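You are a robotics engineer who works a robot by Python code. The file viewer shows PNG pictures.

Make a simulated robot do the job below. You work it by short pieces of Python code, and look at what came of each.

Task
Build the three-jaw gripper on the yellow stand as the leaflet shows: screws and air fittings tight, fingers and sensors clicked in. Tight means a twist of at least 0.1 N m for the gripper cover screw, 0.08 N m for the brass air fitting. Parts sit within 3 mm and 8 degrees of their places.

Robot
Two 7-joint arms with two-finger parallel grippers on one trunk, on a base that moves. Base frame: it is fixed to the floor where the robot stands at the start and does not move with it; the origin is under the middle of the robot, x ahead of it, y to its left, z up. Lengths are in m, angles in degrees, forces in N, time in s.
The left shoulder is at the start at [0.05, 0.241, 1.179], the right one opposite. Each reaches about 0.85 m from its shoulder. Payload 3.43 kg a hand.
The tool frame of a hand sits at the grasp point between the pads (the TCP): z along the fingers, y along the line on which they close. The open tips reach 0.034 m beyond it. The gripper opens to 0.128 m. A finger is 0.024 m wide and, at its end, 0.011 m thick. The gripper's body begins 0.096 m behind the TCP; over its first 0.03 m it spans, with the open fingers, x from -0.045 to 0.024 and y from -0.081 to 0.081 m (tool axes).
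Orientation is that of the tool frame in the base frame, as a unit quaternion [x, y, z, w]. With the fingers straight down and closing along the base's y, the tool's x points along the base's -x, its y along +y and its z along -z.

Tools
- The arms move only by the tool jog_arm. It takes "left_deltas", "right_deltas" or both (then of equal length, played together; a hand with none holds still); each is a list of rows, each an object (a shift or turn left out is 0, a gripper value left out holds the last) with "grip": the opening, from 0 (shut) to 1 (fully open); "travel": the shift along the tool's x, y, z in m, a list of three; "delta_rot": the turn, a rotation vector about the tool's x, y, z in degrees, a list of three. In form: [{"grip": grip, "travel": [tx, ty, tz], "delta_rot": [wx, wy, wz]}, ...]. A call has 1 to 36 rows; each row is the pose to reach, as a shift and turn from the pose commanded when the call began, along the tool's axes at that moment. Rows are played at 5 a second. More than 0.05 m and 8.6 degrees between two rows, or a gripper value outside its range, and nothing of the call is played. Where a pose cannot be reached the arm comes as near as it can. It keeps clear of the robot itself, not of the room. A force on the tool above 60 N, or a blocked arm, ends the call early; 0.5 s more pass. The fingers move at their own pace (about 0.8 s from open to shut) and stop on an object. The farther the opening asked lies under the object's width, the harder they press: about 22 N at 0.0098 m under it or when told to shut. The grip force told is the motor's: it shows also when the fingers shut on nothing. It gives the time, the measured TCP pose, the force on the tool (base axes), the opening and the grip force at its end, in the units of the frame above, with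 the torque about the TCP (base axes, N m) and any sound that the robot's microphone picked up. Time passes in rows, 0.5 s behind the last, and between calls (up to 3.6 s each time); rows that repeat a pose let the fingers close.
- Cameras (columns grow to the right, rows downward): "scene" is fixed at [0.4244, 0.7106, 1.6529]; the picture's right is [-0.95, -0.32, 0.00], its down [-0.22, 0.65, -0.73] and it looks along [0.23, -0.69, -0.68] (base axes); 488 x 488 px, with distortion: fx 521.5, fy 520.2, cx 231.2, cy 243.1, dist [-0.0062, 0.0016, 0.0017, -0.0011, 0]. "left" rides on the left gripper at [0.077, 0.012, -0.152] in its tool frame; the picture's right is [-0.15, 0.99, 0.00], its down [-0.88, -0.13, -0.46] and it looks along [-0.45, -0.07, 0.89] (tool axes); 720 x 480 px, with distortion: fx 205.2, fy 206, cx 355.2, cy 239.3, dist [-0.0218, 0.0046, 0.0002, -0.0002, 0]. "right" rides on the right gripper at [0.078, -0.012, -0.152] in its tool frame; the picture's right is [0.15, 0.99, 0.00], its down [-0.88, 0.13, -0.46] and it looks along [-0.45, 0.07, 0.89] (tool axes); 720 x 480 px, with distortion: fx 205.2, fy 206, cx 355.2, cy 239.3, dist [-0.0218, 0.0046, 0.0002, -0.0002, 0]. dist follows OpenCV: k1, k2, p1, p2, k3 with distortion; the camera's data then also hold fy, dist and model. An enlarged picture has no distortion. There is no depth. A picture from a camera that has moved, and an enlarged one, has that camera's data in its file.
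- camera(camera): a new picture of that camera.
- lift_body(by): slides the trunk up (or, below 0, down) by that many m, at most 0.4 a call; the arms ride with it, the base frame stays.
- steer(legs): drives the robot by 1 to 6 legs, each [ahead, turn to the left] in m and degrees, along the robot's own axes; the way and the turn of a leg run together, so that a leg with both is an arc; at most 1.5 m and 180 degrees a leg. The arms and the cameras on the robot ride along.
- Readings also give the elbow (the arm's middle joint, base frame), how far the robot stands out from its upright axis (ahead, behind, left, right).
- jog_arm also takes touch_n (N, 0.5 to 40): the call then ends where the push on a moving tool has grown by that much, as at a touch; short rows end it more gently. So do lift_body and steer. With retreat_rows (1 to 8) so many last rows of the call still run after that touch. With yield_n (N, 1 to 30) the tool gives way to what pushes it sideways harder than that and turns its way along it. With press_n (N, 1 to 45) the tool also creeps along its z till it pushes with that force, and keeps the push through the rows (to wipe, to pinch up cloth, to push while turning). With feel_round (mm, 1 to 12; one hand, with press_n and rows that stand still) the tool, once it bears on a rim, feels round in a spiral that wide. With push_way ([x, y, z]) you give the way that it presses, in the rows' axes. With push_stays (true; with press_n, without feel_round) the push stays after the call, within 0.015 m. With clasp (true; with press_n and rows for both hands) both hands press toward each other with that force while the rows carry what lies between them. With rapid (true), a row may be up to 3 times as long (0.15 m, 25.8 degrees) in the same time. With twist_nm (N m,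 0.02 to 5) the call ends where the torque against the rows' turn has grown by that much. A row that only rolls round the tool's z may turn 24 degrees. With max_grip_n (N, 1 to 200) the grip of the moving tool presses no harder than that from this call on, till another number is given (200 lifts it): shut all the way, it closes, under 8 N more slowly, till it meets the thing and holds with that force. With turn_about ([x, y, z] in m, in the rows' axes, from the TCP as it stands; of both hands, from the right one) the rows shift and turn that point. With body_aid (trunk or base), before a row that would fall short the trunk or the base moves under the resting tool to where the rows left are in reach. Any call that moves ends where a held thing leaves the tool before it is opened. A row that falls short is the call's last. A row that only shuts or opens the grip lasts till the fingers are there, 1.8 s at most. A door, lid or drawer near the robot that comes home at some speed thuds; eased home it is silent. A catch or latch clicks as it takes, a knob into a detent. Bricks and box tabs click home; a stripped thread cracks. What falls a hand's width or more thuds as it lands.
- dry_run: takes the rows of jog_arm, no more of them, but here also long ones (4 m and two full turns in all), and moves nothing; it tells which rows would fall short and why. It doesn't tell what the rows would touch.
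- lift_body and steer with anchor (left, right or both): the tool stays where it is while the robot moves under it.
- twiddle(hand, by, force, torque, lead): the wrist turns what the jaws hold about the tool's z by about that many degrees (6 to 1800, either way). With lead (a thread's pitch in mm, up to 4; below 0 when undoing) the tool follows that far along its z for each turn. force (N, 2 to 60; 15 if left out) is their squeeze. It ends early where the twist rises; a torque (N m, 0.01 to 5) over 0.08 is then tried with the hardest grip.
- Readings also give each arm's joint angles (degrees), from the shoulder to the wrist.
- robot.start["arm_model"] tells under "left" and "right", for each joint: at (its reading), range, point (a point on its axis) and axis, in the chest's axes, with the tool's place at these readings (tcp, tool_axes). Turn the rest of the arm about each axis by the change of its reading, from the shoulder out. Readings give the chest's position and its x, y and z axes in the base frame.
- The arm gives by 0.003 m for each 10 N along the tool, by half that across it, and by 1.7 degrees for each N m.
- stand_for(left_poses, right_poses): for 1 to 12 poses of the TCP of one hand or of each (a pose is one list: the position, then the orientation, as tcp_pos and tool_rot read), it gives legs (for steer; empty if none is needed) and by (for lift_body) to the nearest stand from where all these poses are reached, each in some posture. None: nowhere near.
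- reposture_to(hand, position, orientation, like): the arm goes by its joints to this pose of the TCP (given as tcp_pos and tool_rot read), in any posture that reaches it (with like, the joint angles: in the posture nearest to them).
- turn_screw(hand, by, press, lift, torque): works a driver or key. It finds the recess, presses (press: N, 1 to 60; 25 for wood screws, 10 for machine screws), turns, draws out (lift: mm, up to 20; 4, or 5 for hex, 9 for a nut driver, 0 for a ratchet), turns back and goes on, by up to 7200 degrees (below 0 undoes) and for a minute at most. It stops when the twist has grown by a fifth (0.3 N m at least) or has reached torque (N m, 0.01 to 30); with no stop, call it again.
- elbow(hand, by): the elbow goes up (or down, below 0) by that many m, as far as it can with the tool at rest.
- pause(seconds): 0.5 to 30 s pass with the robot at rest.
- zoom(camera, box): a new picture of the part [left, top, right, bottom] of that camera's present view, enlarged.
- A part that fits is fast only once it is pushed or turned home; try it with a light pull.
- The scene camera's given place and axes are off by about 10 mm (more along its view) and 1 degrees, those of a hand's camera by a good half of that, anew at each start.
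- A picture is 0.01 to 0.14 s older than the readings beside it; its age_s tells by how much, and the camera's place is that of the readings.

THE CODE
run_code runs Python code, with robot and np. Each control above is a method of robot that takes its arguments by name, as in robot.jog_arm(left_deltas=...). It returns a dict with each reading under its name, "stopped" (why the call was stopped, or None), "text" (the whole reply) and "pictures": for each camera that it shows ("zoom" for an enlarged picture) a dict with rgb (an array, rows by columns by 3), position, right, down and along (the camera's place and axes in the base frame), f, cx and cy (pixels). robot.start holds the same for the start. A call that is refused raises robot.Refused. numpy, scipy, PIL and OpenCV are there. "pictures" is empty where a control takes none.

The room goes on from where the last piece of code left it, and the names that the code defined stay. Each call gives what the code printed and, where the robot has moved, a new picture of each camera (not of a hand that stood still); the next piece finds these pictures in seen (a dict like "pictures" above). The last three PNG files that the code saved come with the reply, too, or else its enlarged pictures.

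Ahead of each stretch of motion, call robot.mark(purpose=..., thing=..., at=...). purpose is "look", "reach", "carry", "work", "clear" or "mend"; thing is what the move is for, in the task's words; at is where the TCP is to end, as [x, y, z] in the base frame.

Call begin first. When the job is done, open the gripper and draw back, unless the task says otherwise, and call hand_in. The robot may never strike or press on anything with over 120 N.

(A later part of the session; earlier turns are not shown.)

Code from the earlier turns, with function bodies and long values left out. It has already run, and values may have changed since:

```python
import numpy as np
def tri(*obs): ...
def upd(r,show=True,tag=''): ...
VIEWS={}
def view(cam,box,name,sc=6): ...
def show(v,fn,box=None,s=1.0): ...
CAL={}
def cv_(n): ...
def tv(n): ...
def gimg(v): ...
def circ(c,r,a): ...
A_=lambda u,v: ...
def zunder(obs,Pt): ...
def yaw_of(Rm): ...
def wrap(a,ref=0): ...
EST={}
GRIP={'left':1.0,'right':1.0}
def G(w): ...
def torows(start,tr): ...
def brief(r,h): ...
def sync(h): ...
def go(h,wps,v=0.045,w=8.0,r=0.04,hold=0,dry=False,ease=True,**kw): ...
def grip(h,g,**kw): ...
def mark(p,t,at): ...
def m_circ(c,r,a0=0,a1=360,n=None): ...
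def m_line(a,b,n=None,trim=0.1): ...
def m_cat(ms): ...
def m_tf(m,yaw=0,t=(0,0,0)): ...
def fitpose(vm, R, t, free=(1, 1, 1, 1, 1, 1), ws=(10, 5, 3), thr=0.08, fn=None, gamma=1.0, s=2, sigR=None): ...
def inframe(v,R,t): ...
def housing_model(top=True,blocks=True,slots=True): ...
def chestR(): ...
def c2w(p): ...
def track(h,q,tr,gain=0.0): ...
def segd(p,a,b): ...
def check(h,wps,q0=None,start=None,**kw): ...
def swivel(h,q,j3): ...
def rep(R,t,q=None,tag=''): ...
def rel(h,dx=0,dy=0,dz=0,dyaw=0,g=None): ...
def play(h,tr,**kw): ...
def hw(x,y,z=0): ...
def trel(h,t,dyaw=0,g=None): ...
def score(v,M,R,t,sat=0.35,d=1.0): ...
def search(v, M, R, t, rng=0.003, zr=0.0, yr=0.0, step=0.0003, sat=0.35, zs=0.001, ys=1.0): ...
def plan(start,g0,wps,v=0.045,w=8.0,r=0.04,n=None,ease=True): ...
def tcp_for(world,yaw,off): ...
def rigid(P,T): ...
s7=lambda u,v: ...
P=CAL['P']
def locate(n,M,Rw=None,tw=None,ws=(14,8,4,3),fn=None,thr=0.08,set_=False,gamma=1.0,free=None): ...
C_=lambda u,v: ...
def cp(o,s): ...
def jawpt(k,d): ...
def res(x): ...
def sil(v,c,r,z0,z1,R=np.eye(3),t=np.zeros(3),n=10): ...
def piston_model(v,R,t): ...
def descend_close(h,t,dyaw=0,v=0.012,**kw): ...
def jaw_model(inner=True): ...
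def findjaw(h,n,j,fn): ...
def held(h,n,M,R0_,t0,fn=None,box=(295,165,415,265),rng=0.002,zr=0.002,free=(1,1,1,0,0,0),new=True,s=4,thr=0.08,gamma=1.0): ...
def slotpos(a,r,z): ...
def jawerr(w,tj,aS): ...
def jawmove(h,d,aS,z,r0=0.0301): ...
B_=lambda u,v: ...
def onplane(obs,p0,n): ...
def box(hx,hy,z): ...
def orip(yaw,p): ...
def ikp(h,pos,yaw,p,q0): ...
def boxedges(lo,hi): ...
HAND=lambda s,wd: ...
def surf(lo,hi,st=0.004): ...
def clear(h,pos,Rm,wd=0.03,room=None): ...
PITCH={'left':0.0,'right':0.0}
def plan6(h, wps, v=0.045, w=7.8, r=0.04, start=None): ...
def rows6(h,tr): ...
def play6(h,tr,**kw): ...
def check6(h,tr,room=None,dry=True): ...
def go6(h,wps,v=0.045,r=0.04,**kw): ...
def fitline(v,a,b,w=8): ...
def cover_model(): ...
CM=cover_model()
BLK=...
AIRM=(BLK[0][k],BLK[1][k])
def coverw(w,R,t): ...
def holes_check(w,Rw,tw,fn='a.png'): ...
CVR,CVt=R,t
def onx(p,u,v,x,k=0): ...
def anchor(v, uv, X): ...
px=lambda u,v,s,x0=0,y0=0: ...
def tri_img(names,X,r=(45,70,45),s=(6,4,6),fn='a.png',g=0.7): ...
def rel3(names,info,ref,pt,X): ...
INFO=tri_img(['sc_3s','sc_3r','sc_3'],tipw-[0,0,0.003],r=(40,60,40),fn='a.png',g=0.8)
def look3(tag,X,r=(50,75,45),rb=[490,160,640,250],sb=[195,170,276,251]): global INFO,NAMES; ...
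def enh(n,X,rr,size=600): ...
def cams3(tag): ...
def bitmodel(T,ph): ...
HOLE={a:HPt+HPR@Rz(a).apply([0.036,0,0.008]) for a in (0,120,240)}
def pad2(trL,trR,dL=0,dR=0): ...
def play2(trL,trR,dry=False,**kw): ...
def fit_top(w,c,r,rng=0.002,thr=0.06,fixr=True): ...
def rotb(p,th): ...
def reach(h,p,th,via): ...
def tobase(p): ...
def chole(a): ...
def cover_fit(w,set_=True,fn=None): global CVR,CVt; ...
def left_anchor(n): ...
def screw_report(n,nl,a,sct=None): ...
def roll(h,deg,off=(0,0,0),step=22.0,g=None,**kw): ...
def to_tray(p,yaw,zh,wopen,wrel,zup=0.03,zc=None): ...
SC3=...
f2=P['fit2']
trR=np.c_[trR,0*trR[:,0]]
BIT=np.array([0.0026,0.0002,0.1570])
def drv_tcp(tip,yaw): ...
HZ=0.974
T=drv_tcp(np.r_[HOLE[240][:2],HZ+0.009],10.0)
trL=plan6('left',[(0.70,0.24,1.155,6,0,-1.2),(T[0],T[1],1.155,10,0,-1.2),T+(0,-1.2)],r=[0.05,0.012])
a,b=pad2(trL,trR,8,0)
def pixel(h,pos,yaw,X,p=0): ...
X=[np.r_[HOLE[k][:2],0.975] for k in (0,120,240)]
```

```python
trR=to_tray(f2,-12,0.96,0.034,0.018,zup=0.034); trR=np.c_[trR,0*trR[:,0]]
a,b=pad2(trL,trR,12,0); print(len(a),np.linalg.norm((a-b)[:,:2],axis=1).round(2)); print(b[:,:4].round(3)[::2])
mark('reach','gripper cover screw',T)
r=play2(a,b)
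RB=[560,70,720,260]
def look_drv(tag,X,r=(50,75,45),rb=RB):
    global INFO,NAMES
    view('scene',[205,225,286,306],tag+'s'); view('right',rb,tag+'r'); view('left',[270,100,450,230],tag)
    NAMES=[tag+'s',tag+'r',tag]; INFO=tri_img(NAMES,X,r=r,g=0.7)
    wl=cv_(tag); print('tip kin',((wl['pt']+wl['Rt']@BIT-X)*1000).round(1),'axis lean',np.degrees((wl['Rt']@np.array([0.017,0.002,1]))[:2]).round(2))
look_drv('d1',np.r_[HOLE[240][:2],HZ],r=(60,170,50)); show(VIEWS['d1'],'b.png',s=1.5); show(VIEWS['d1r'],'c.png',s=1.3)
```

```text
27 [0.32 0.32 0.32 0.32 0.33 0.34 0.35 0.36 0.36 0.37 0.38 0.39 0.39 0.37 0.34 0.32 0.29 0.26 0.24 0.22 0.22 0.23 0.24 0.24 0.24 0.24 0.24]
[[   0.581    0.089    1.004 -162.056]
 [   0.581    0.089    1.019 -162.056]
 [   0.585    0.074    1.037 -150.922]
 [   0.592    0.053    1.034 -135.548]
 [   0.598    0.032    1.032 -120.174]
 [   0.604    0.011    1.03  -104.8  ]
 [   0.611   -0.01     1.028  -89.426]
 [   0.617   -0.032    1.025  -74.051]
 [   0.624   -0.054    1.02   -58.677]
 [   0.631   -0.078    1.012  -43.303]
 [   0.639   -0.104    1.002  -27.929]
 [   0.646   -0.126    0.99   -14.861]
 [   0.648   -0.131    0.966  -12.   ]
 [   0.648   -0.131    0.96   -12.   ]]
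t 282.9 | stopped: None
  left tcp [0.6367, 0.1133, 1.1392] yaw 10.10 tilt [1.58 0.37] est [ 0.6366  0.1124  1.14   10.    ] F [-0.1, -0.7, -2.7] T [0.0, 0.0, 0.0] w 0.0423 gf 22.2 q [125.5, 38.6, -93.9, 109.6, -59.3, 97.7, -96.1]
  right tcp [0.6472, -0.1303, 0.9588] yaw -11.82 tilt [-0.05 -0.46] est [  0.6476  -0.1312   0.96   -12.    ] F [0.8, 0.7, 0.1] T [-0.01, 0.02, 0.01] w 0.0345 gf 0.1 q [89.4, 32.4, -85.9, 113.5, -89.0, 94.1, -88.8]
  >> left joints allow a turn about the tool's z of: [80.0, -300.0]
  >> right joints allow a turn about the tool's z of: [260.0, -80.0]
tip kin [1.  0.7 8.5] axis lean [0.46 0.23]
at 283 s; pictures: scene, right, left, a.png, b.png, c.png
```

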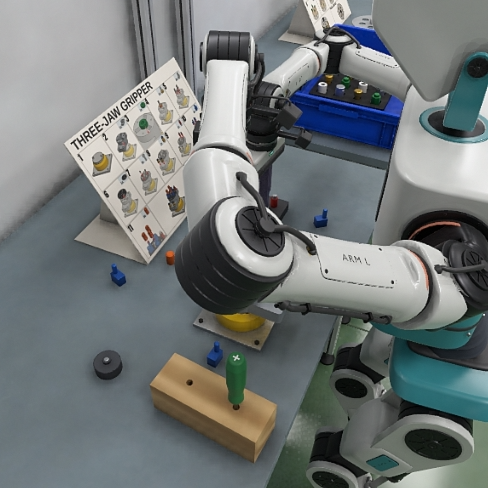

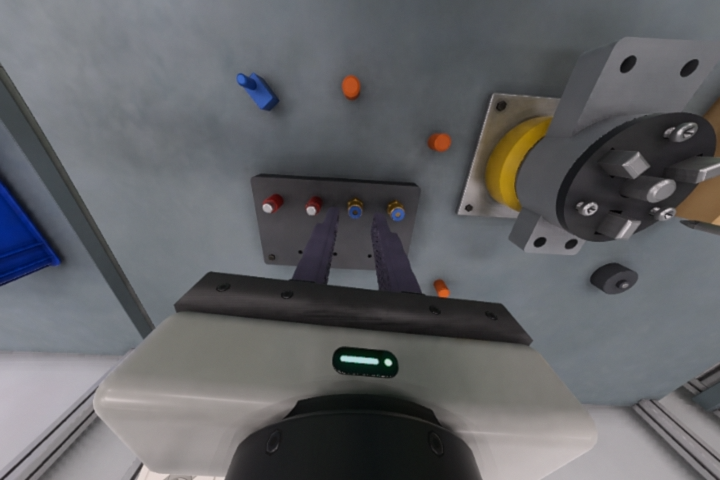

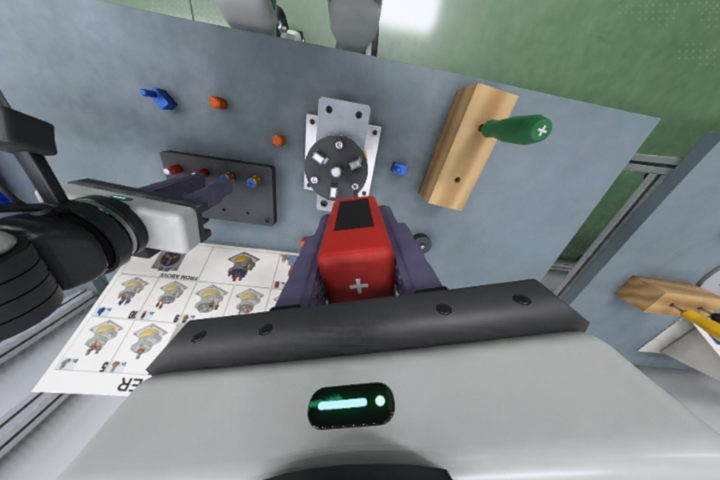

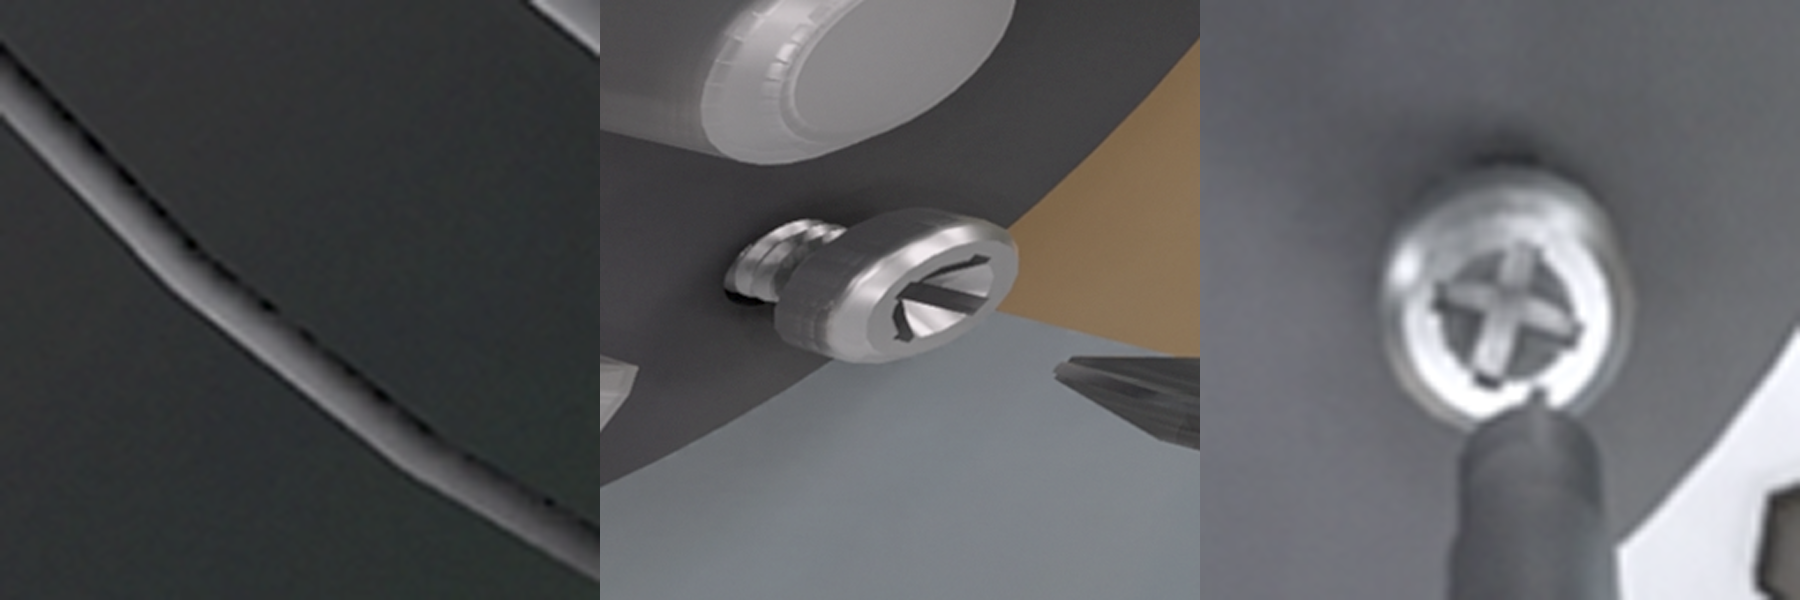

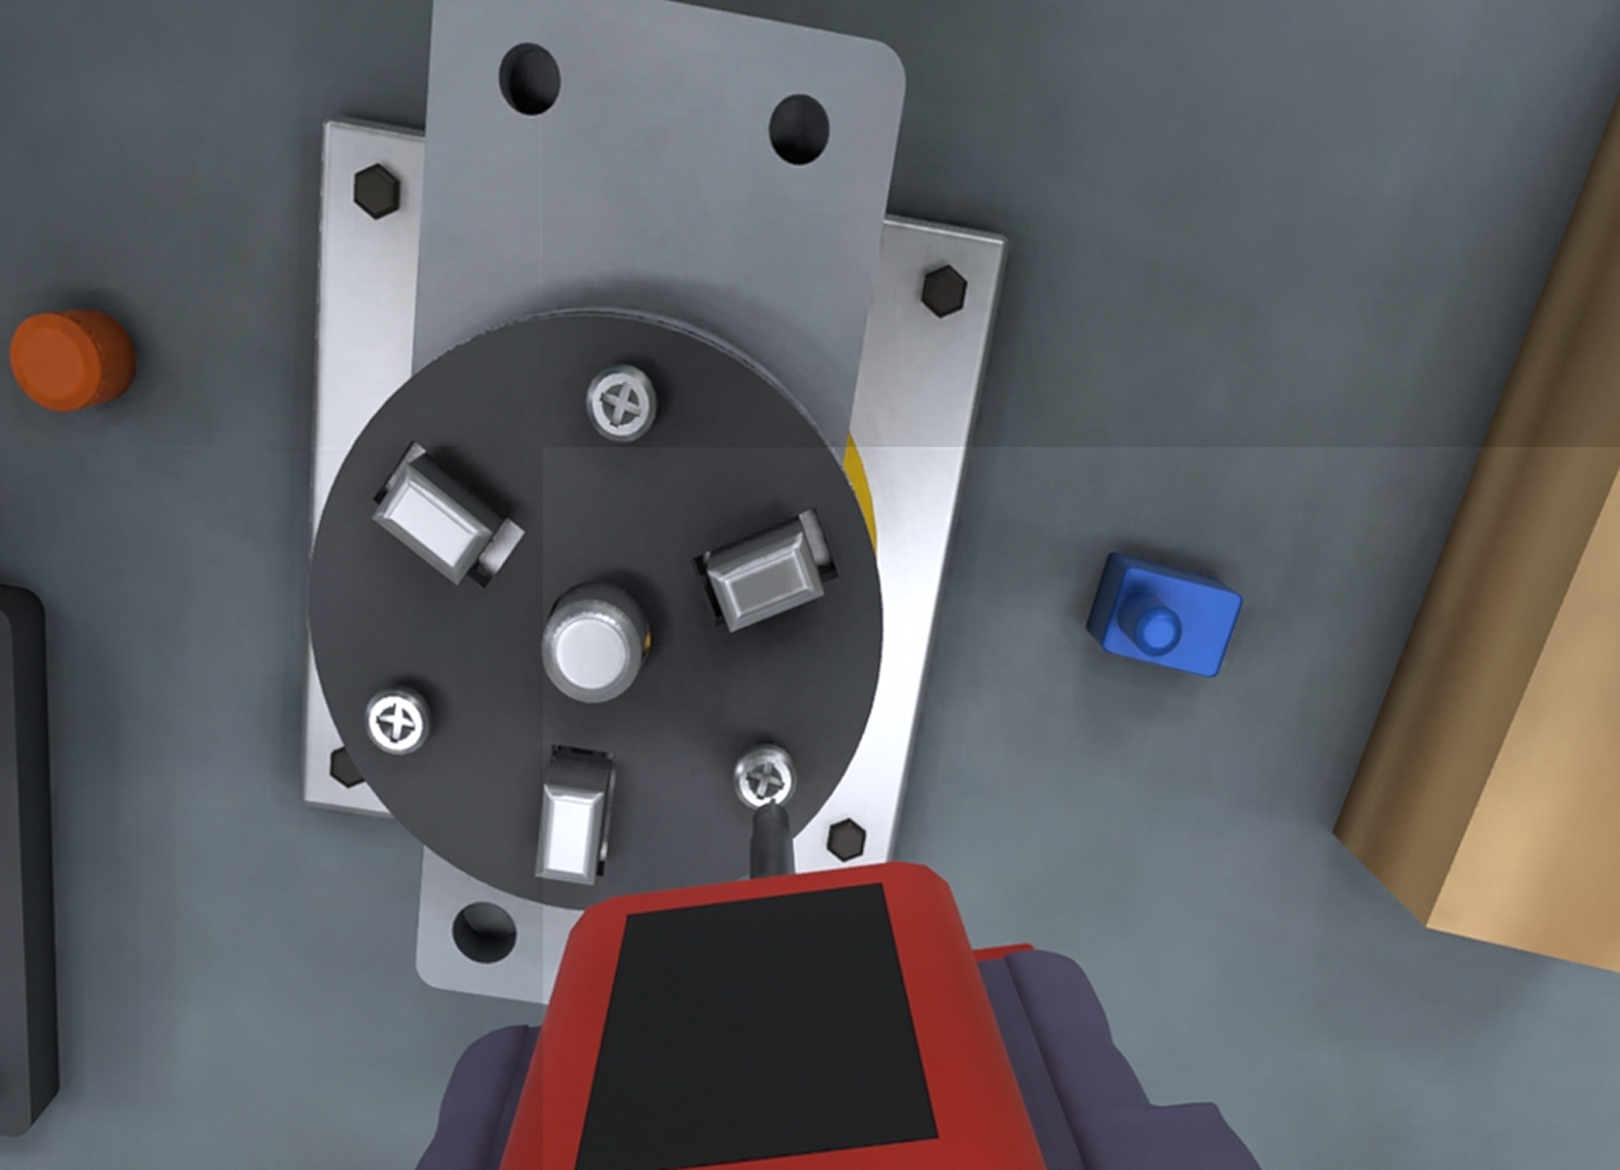

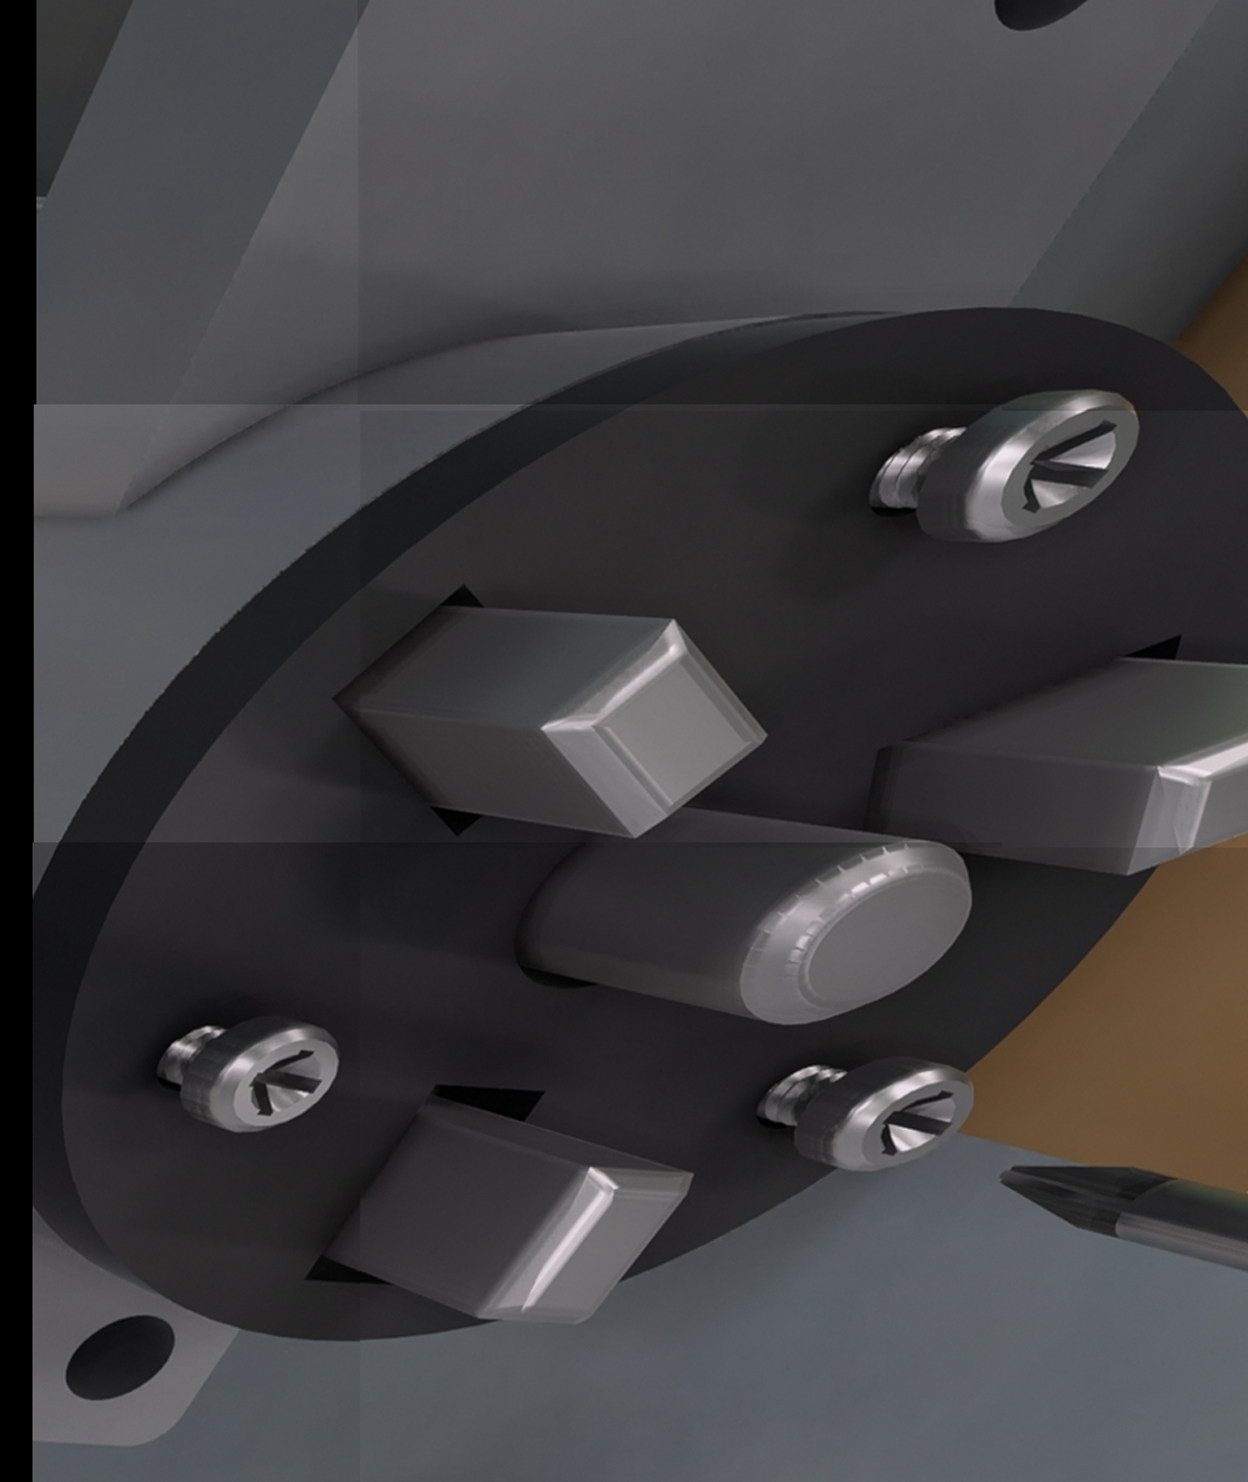

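```python
X=np.r_[HOLE[240][:2],HZ]
T_=rel3(NAMES,INFO,[None,(943,299),(1507,315)],[None,(1063,368),(1531,420)],X)
w=tv('d1'); print('pad',[onx(w,*px(*u,1.5),0.021).round(4) for u in [(938,1137),(882,883),(626,914)]])
print('shaft',[onx(w,*px(u[0]-1200,u[1],INFO[2][2],INFO[2][0],INFO[2][1]),0.0026).round(4) for u in [(1531,420),(1532,590)]])
wl=locate('d1',m_cat([BLK]),free=(1,1,1,0,0,1)); print('tip in tool',wl['Rt'].T@(T_-wl['pt']))
def heads(wl,wr,obs):
    for k,(a_,b_) in obs.items():
        X,res=tri((wl,)+a_,(wr,)+b_); print(k,'head vs thread axis',((X-HOLE[k])*1000).round(2),res)
def right_anchor(n):
    v=cv_(n); R,t,s=search(v,CM,CVR,CVt,rng=0.003,step=0.0003); R,t,q=fitpose([(v,CM)],R,t,free=(1,1,0,0,0,0),ws=(6,4,3),thr=0.05)
    w=dict(v); w['position']=v['position']+(CVt-t); print(q); return w
cover_fit(wl); wr=right_anchor('d1r')
heads(wl,wr,{0:(px(622,404,1.5),px(1070,467,1.3)),120:(px(397,720,1.5),px(284,1082,1.3)),240:(px(765,781,1.5),px(916,1122,1.3))})
```

```text
offset mm [2.7  1.01 6.59] [0.01, 0.01]
pad [array([ 0.021 ,  0.0136, -0.0305]), array([0.021 , 0.0137, 0.0348]), array([ 0.021 , -0.0133,  0.0376])]
shaft [array([0.0026, 0.0003, 0.1508]), array([0.0026, 0.0001, 0.1244])]
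located left [ 0.6371  0.1131  1.1386 10.5119] tilt [1.44 0.3 ] vs est [ 0.51  0.7  -1.41  0.51] vs reading [ 0.2   0.19 -0.91] (0.16, 134, 196)
tip in tool [0.0011 0.     0.158 ]
cover offset [ 0.6  -0.04  8.  ] yaw 0.38 (0.57, 210, 348)
(0.68, 170, 348)
0 head vs thread axis [0.15 0.34 8.44] [0.05, 0.05]
120 head vs thread axis [-0.01  0.24  8.17] [0.29, 0.29]
240 head vs thread axis [0.19 0.13 8.34] [0.03, 0.03]
at 283 s; pictures: none, as the robot has not moved
```

```python
HZ=0.9748; BIT=np.array([0.0013,0.0001,0.158])
EST['left'][:3]=wl['pt']; EST['left'][3]=10.3
r=go6('left',[rel('left',-0.0027,-0.001,-0.0052)],v=0.003)
X=np.r_[HOLE[240][:2],HZ]
look_drv('d2',X,r=(60,170,50))
```

```text
t 283.8 | stopped: None
  left tcp [0.6346, 0.1116, 1.1328] yaw 10.10 tilt [1.58 0.37] est [ 0.6344  0.1121  1.1334 10.3   ] F [-0.2, -0.3, -3.1] T [0.01, -0.05, 0.01] w 0.0423 gf 22.4 q [125.0, 38.7, -94.0, 110.8, -59.7, 96.9, -95.3]
  >> left joints allow a turn about the tool's z of: [80.0, -300.0]
tip kin [ 0.3 -0.3 -0.1] axis lean [0.57 0.29]
at 284 s; pictures: scene, left, a.png
```

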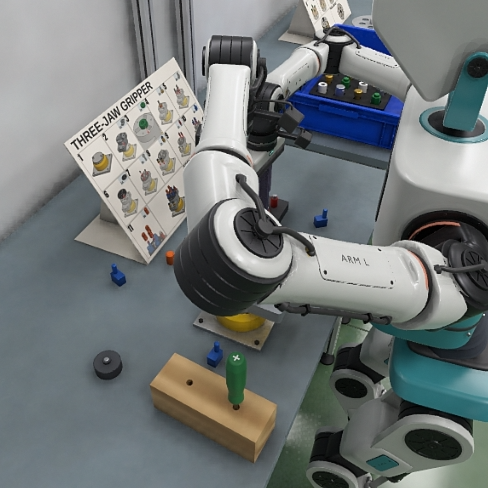

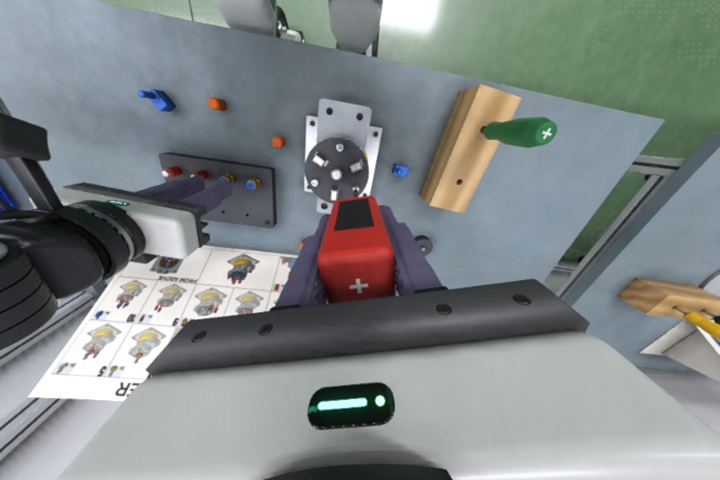

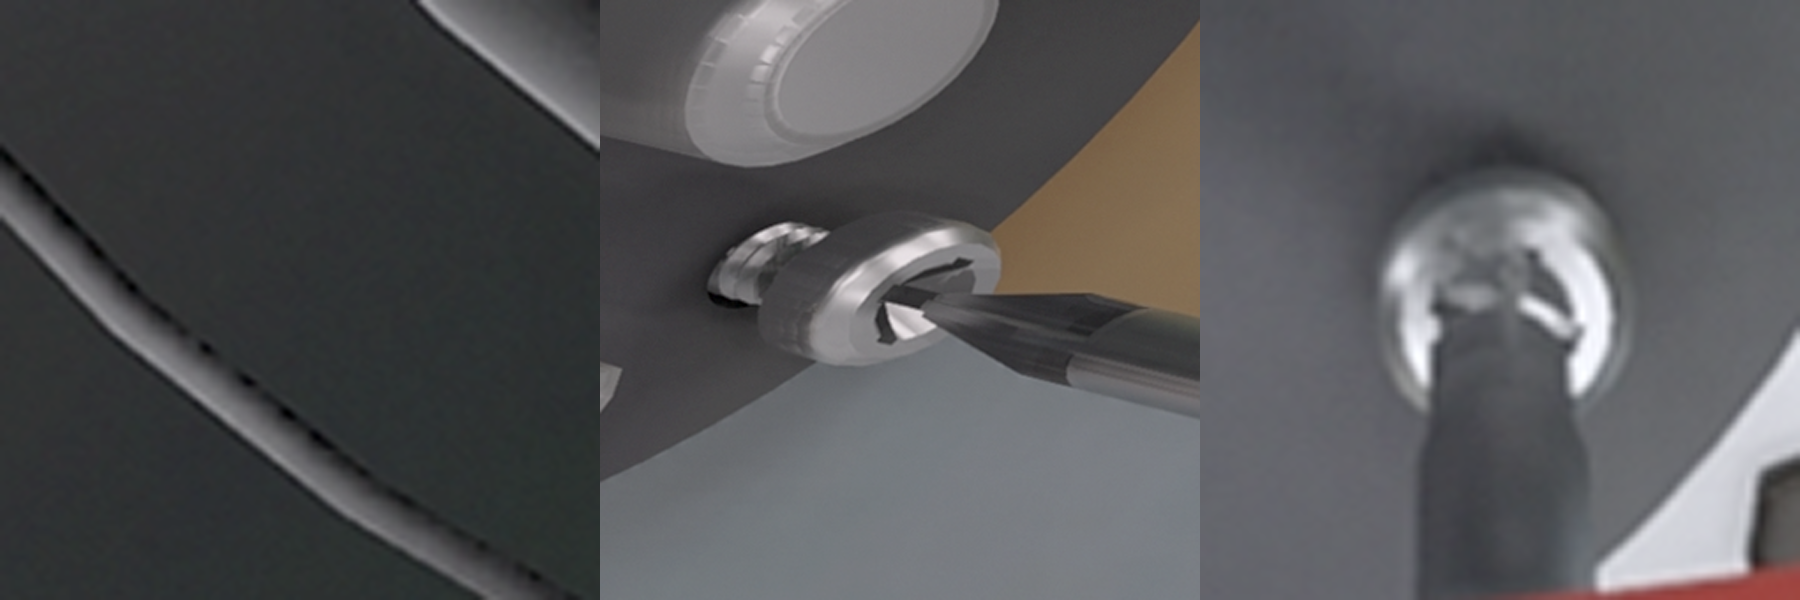

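```python
mark('work','gripper cover screw',(0.6346,0.1118,1.126))
def still(h,n,**kw):
    rows=[dict(travel=[0.,0.,0.],delta_rot=[0.,0.,0.],grip=float(GRIP[h])) for k in range(n)]
    r=robot.jog_arm(**{h+'_deltas':rows},**kw); upd(r,False); EST[h][2]=r[h+'_tcp_pos'][2]; brief(r,h); return r
r=still('left',14,press_n=13)
look_drv('d3',X,r=(60,170,50))
```

```text
t 286.8 | stopped: None
  left tcp [0.6346, 0.1122, 1.1253] yaw 10.21 tilt [1.67 0.61] est [ 0.6344  0.1121  1.1253 10.3   ] F [-0.3, 0.5, 6.8] T [0.1, 0.02, 0.02] w 0.0423 gf 21.7 q [124.3, 38.9, -94.2, 111.7, -60.5, 96.4, -94.8]
  >> left joints allow a turn about the tool's z of: [80.0, -300.0]
tip kin [ 0.3  0.4 -7.5] axis lean [0.72 0.43]
at 289 s; pictures: scene, left, a.png
```

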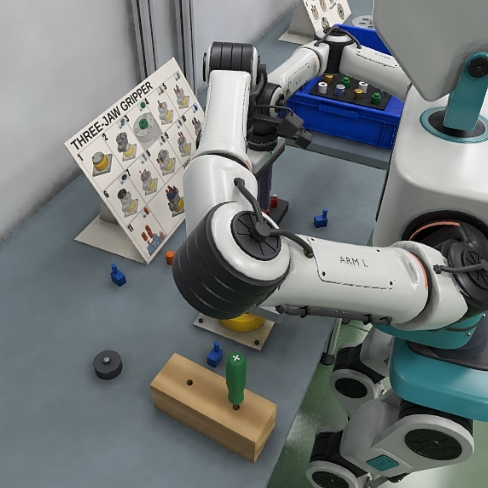

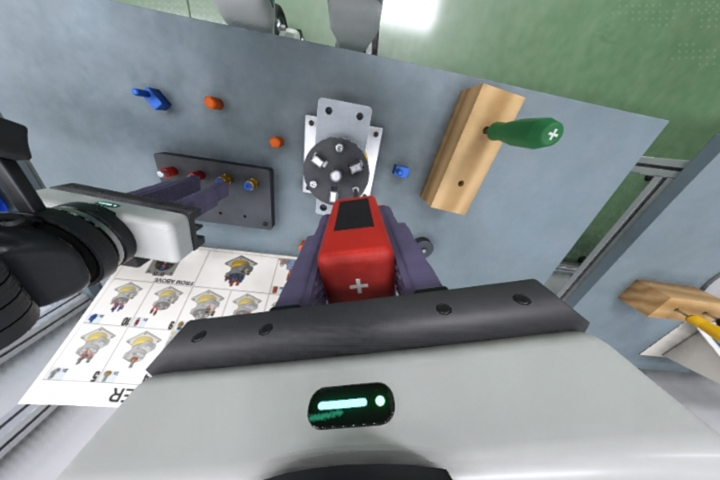

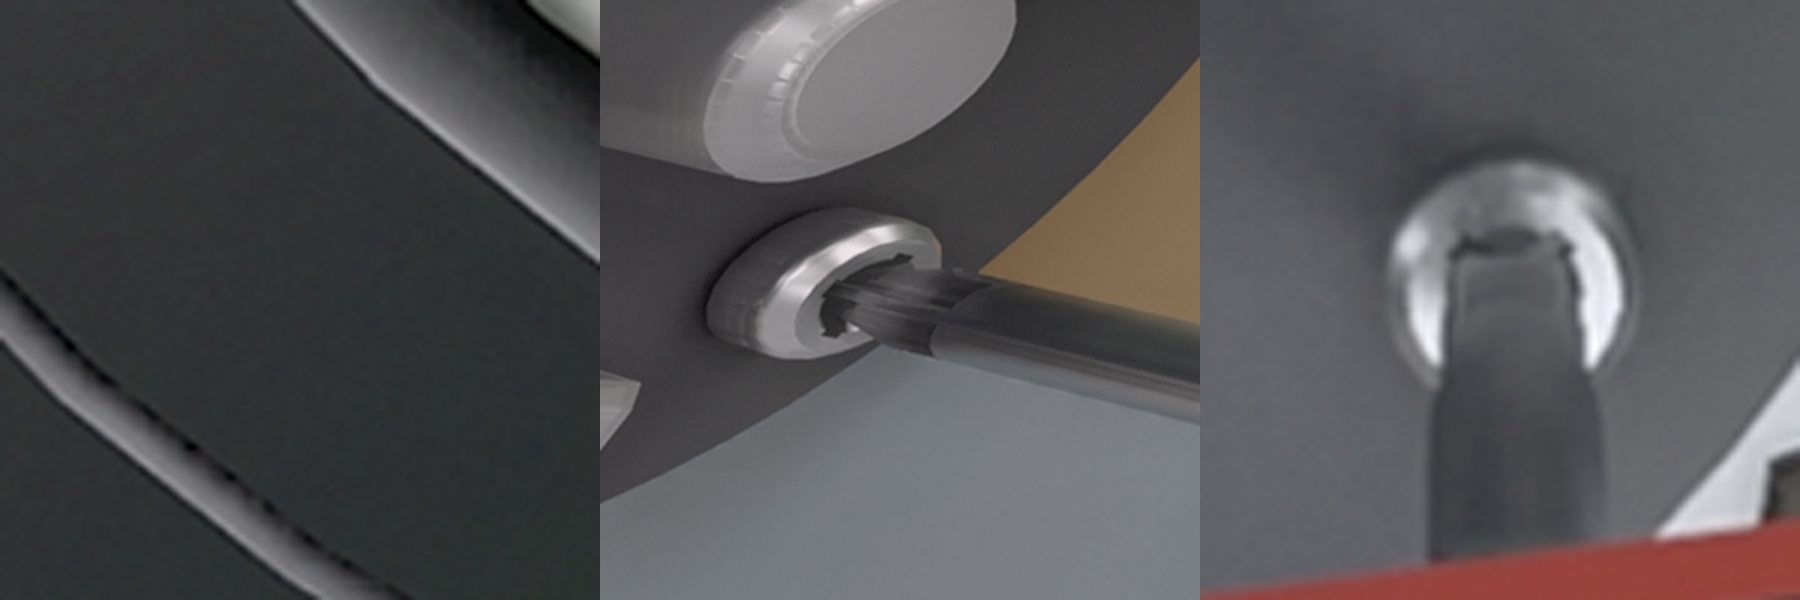

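```python
print(r['text'][-400:])
r=still('left',8,press_n=14); print(r['text'][-300:])
look_drv('d4',X,r=(60,170,50))
```

```text
5, -85.9, 113.7, -89.0, 94.1, -88.7]
right_elbow: [0.5741, -0.4213, 1.176]
left joints allow a turn about the tool's z of: [80.0, -300.0]
trunk travel left (down, up): [-0.349, 0.052]
robot x, y, heading: [0.2652, -0.0191, -1.5]
stands out: [0.434, 0.28, 0.48, 0.449]
chest position: [0.2614, -0.0197, 1.1777]
chest axes: [[0.9996, -0.0286, 0.0005], [0.0286, 0.9996, 0.0001], [-0.0005, -0.0001, 1.0]]
t 292.4 | stopped: None
  left tcp [0.6351, 0.1117, 1.1238] yaw 10.67 tilt [1.69 0.39] est [ 0.6344  0.1121  1.1238 10.3   ] F [0.5, 1.3, 9.5] T [0.07, -0.04, 0.47] w 0.042 gf 21.7 q [123.9, 39.0, -94.3, 112.0, -61.0, 96.0, -94.3]
  >> left joints allow a turn about the tool's z of: [80.0, -290.0]
about the tool's z of: [80.0, -290.0]
trunk travel left (down, up): [-0.349, 0.052]
robot x, y, heading: [0.2652, -0.0191, -1.5]
stands out: [0.434, 0.28, 0.48, 0.449]
chest position: [0.2614, -0.0198, 1.1777]
chest axes: [[0.9996, -0.0285, 0.0006], [0.0285, 0.9996, 0.0002], [-0.0006, -0.0001, 1.0]]
tip kin [  1.8   0.1 -10.1] axis lean [0.91 0.37]
at 294 s; pictures: scene, a.png
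```

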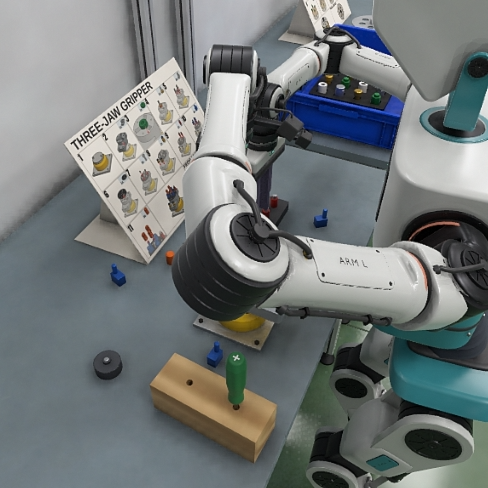

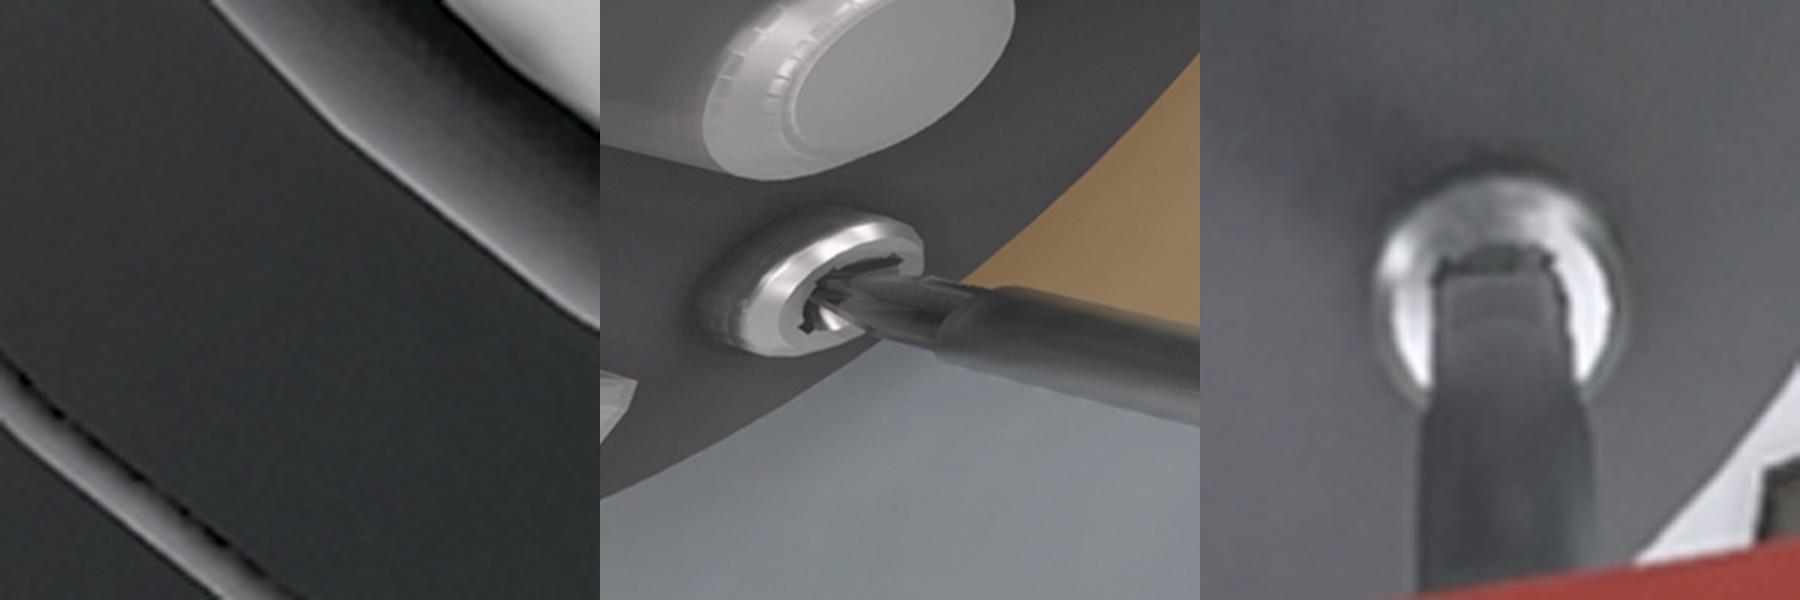

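```python
wl=cv_('d4'); EST['left'][:3]=wl['pt']-[0.0012,0,0.003]
X=np.r_[HOLE[120][:2],HZ]; T=drv_tcp(X+[-0.001,0,0.005],10.3)
mark('reach','gripper cover screw',T)
e=EST['left']
r=go6('left',[(e[0],e[1],1.154,10.3),(T[0],T[1],1.154,10.3),T],v=0.025,r=0.008)
look_drv('d5',X,r=(60,120,50)); show(VIEWS['d5r'],'c.png',s=1.3)
```

```text
t 296.3 | stopped: None
  left tcp [0.6269, 0.0505, 1.1367] yaw 10.10 tilt [1.58 0.37] est [ 0.6263  0.0504  1.1378 10.3   ] F [0.1, -0.5, -2.5] T [0.02, -0.01, -0.03] w 0.0423 gf 22.1 q [125.0, 28.0, -92.7, 106.5, -58.0, 94.5, -89.3]
  >> left joints allow a turn about the tool's z of: [90.0, -300.0]
tip kin [0.6 0.6 4.1] axis lean [0.49 0.26]
at 296 s; pictures: scene, left, a.png, c.png
```

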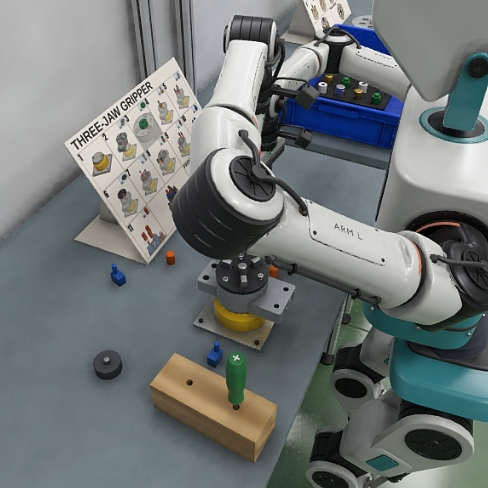

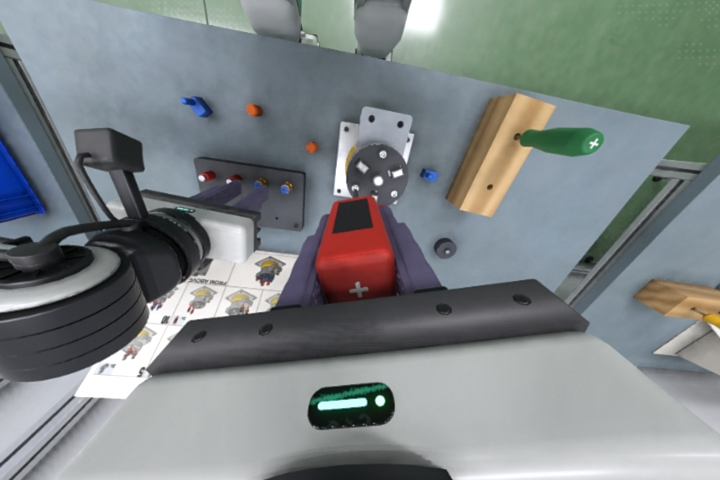

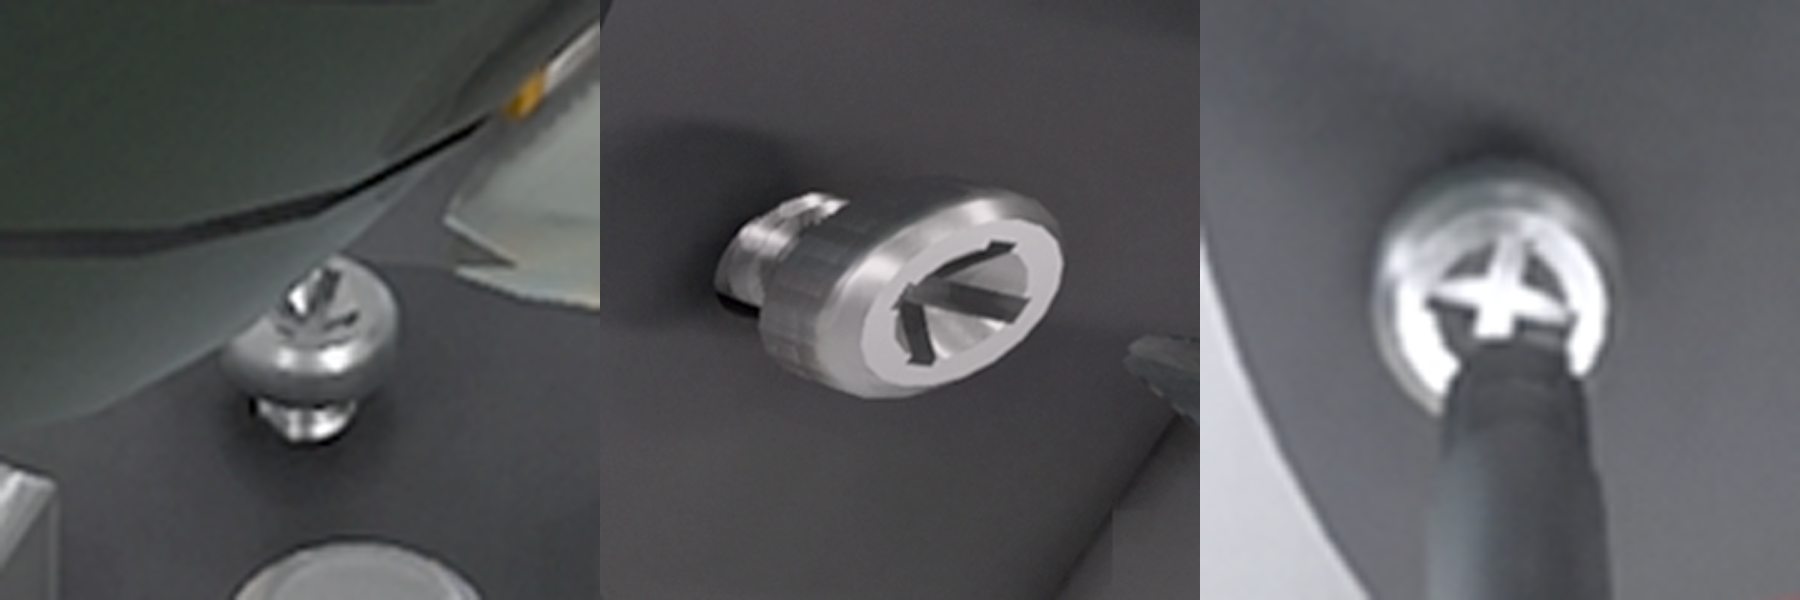

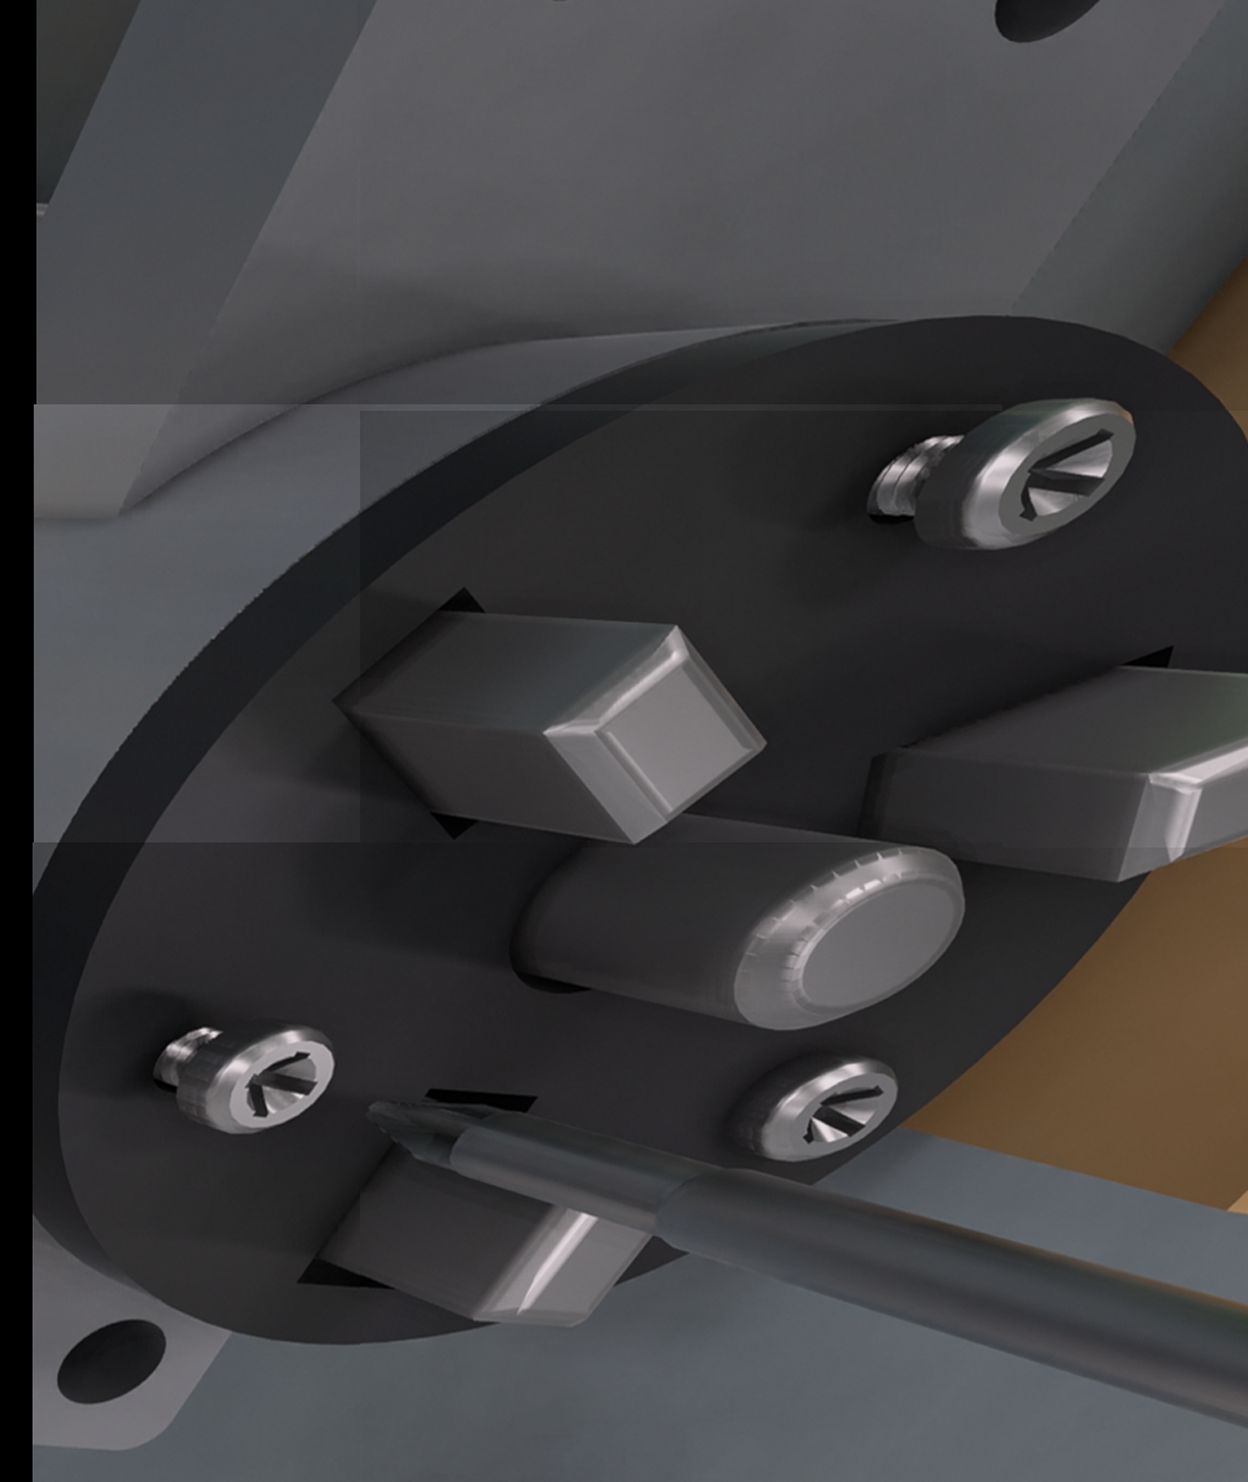

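```python
T_=rel3(NAMES,INFO,[None,(961,303),(1501,312)],[None,(1132,352),(1517,358)],X)
wl=locate('d5',AIRM,free=(1,1,1,0,0,1)); print('tip in tool',wl['Rt'].T@(T_-wl['pt']))
v=view('left',[290,150,430,330],'dr_5'); show(v,'a.png',s=1.5)
show(VIEWS['d5'],'b.png',[400,250,900,700],s=3)
```

```text
offset mm [-0.08  0.58  7.48] [0.01, 0.01]
located left [ 0.6272  0.0508  1.1362 10.9187] tilt [1.47 0.34] vs est [ 0.82  0.38 -1.57  0.62] vs reading [ 0.05  0.12 -0.66] (0.11, 105, 108)
tip in tool [0.0019 0.0001 0.1539]
at 296 s; pictures: a.png, b.png
```

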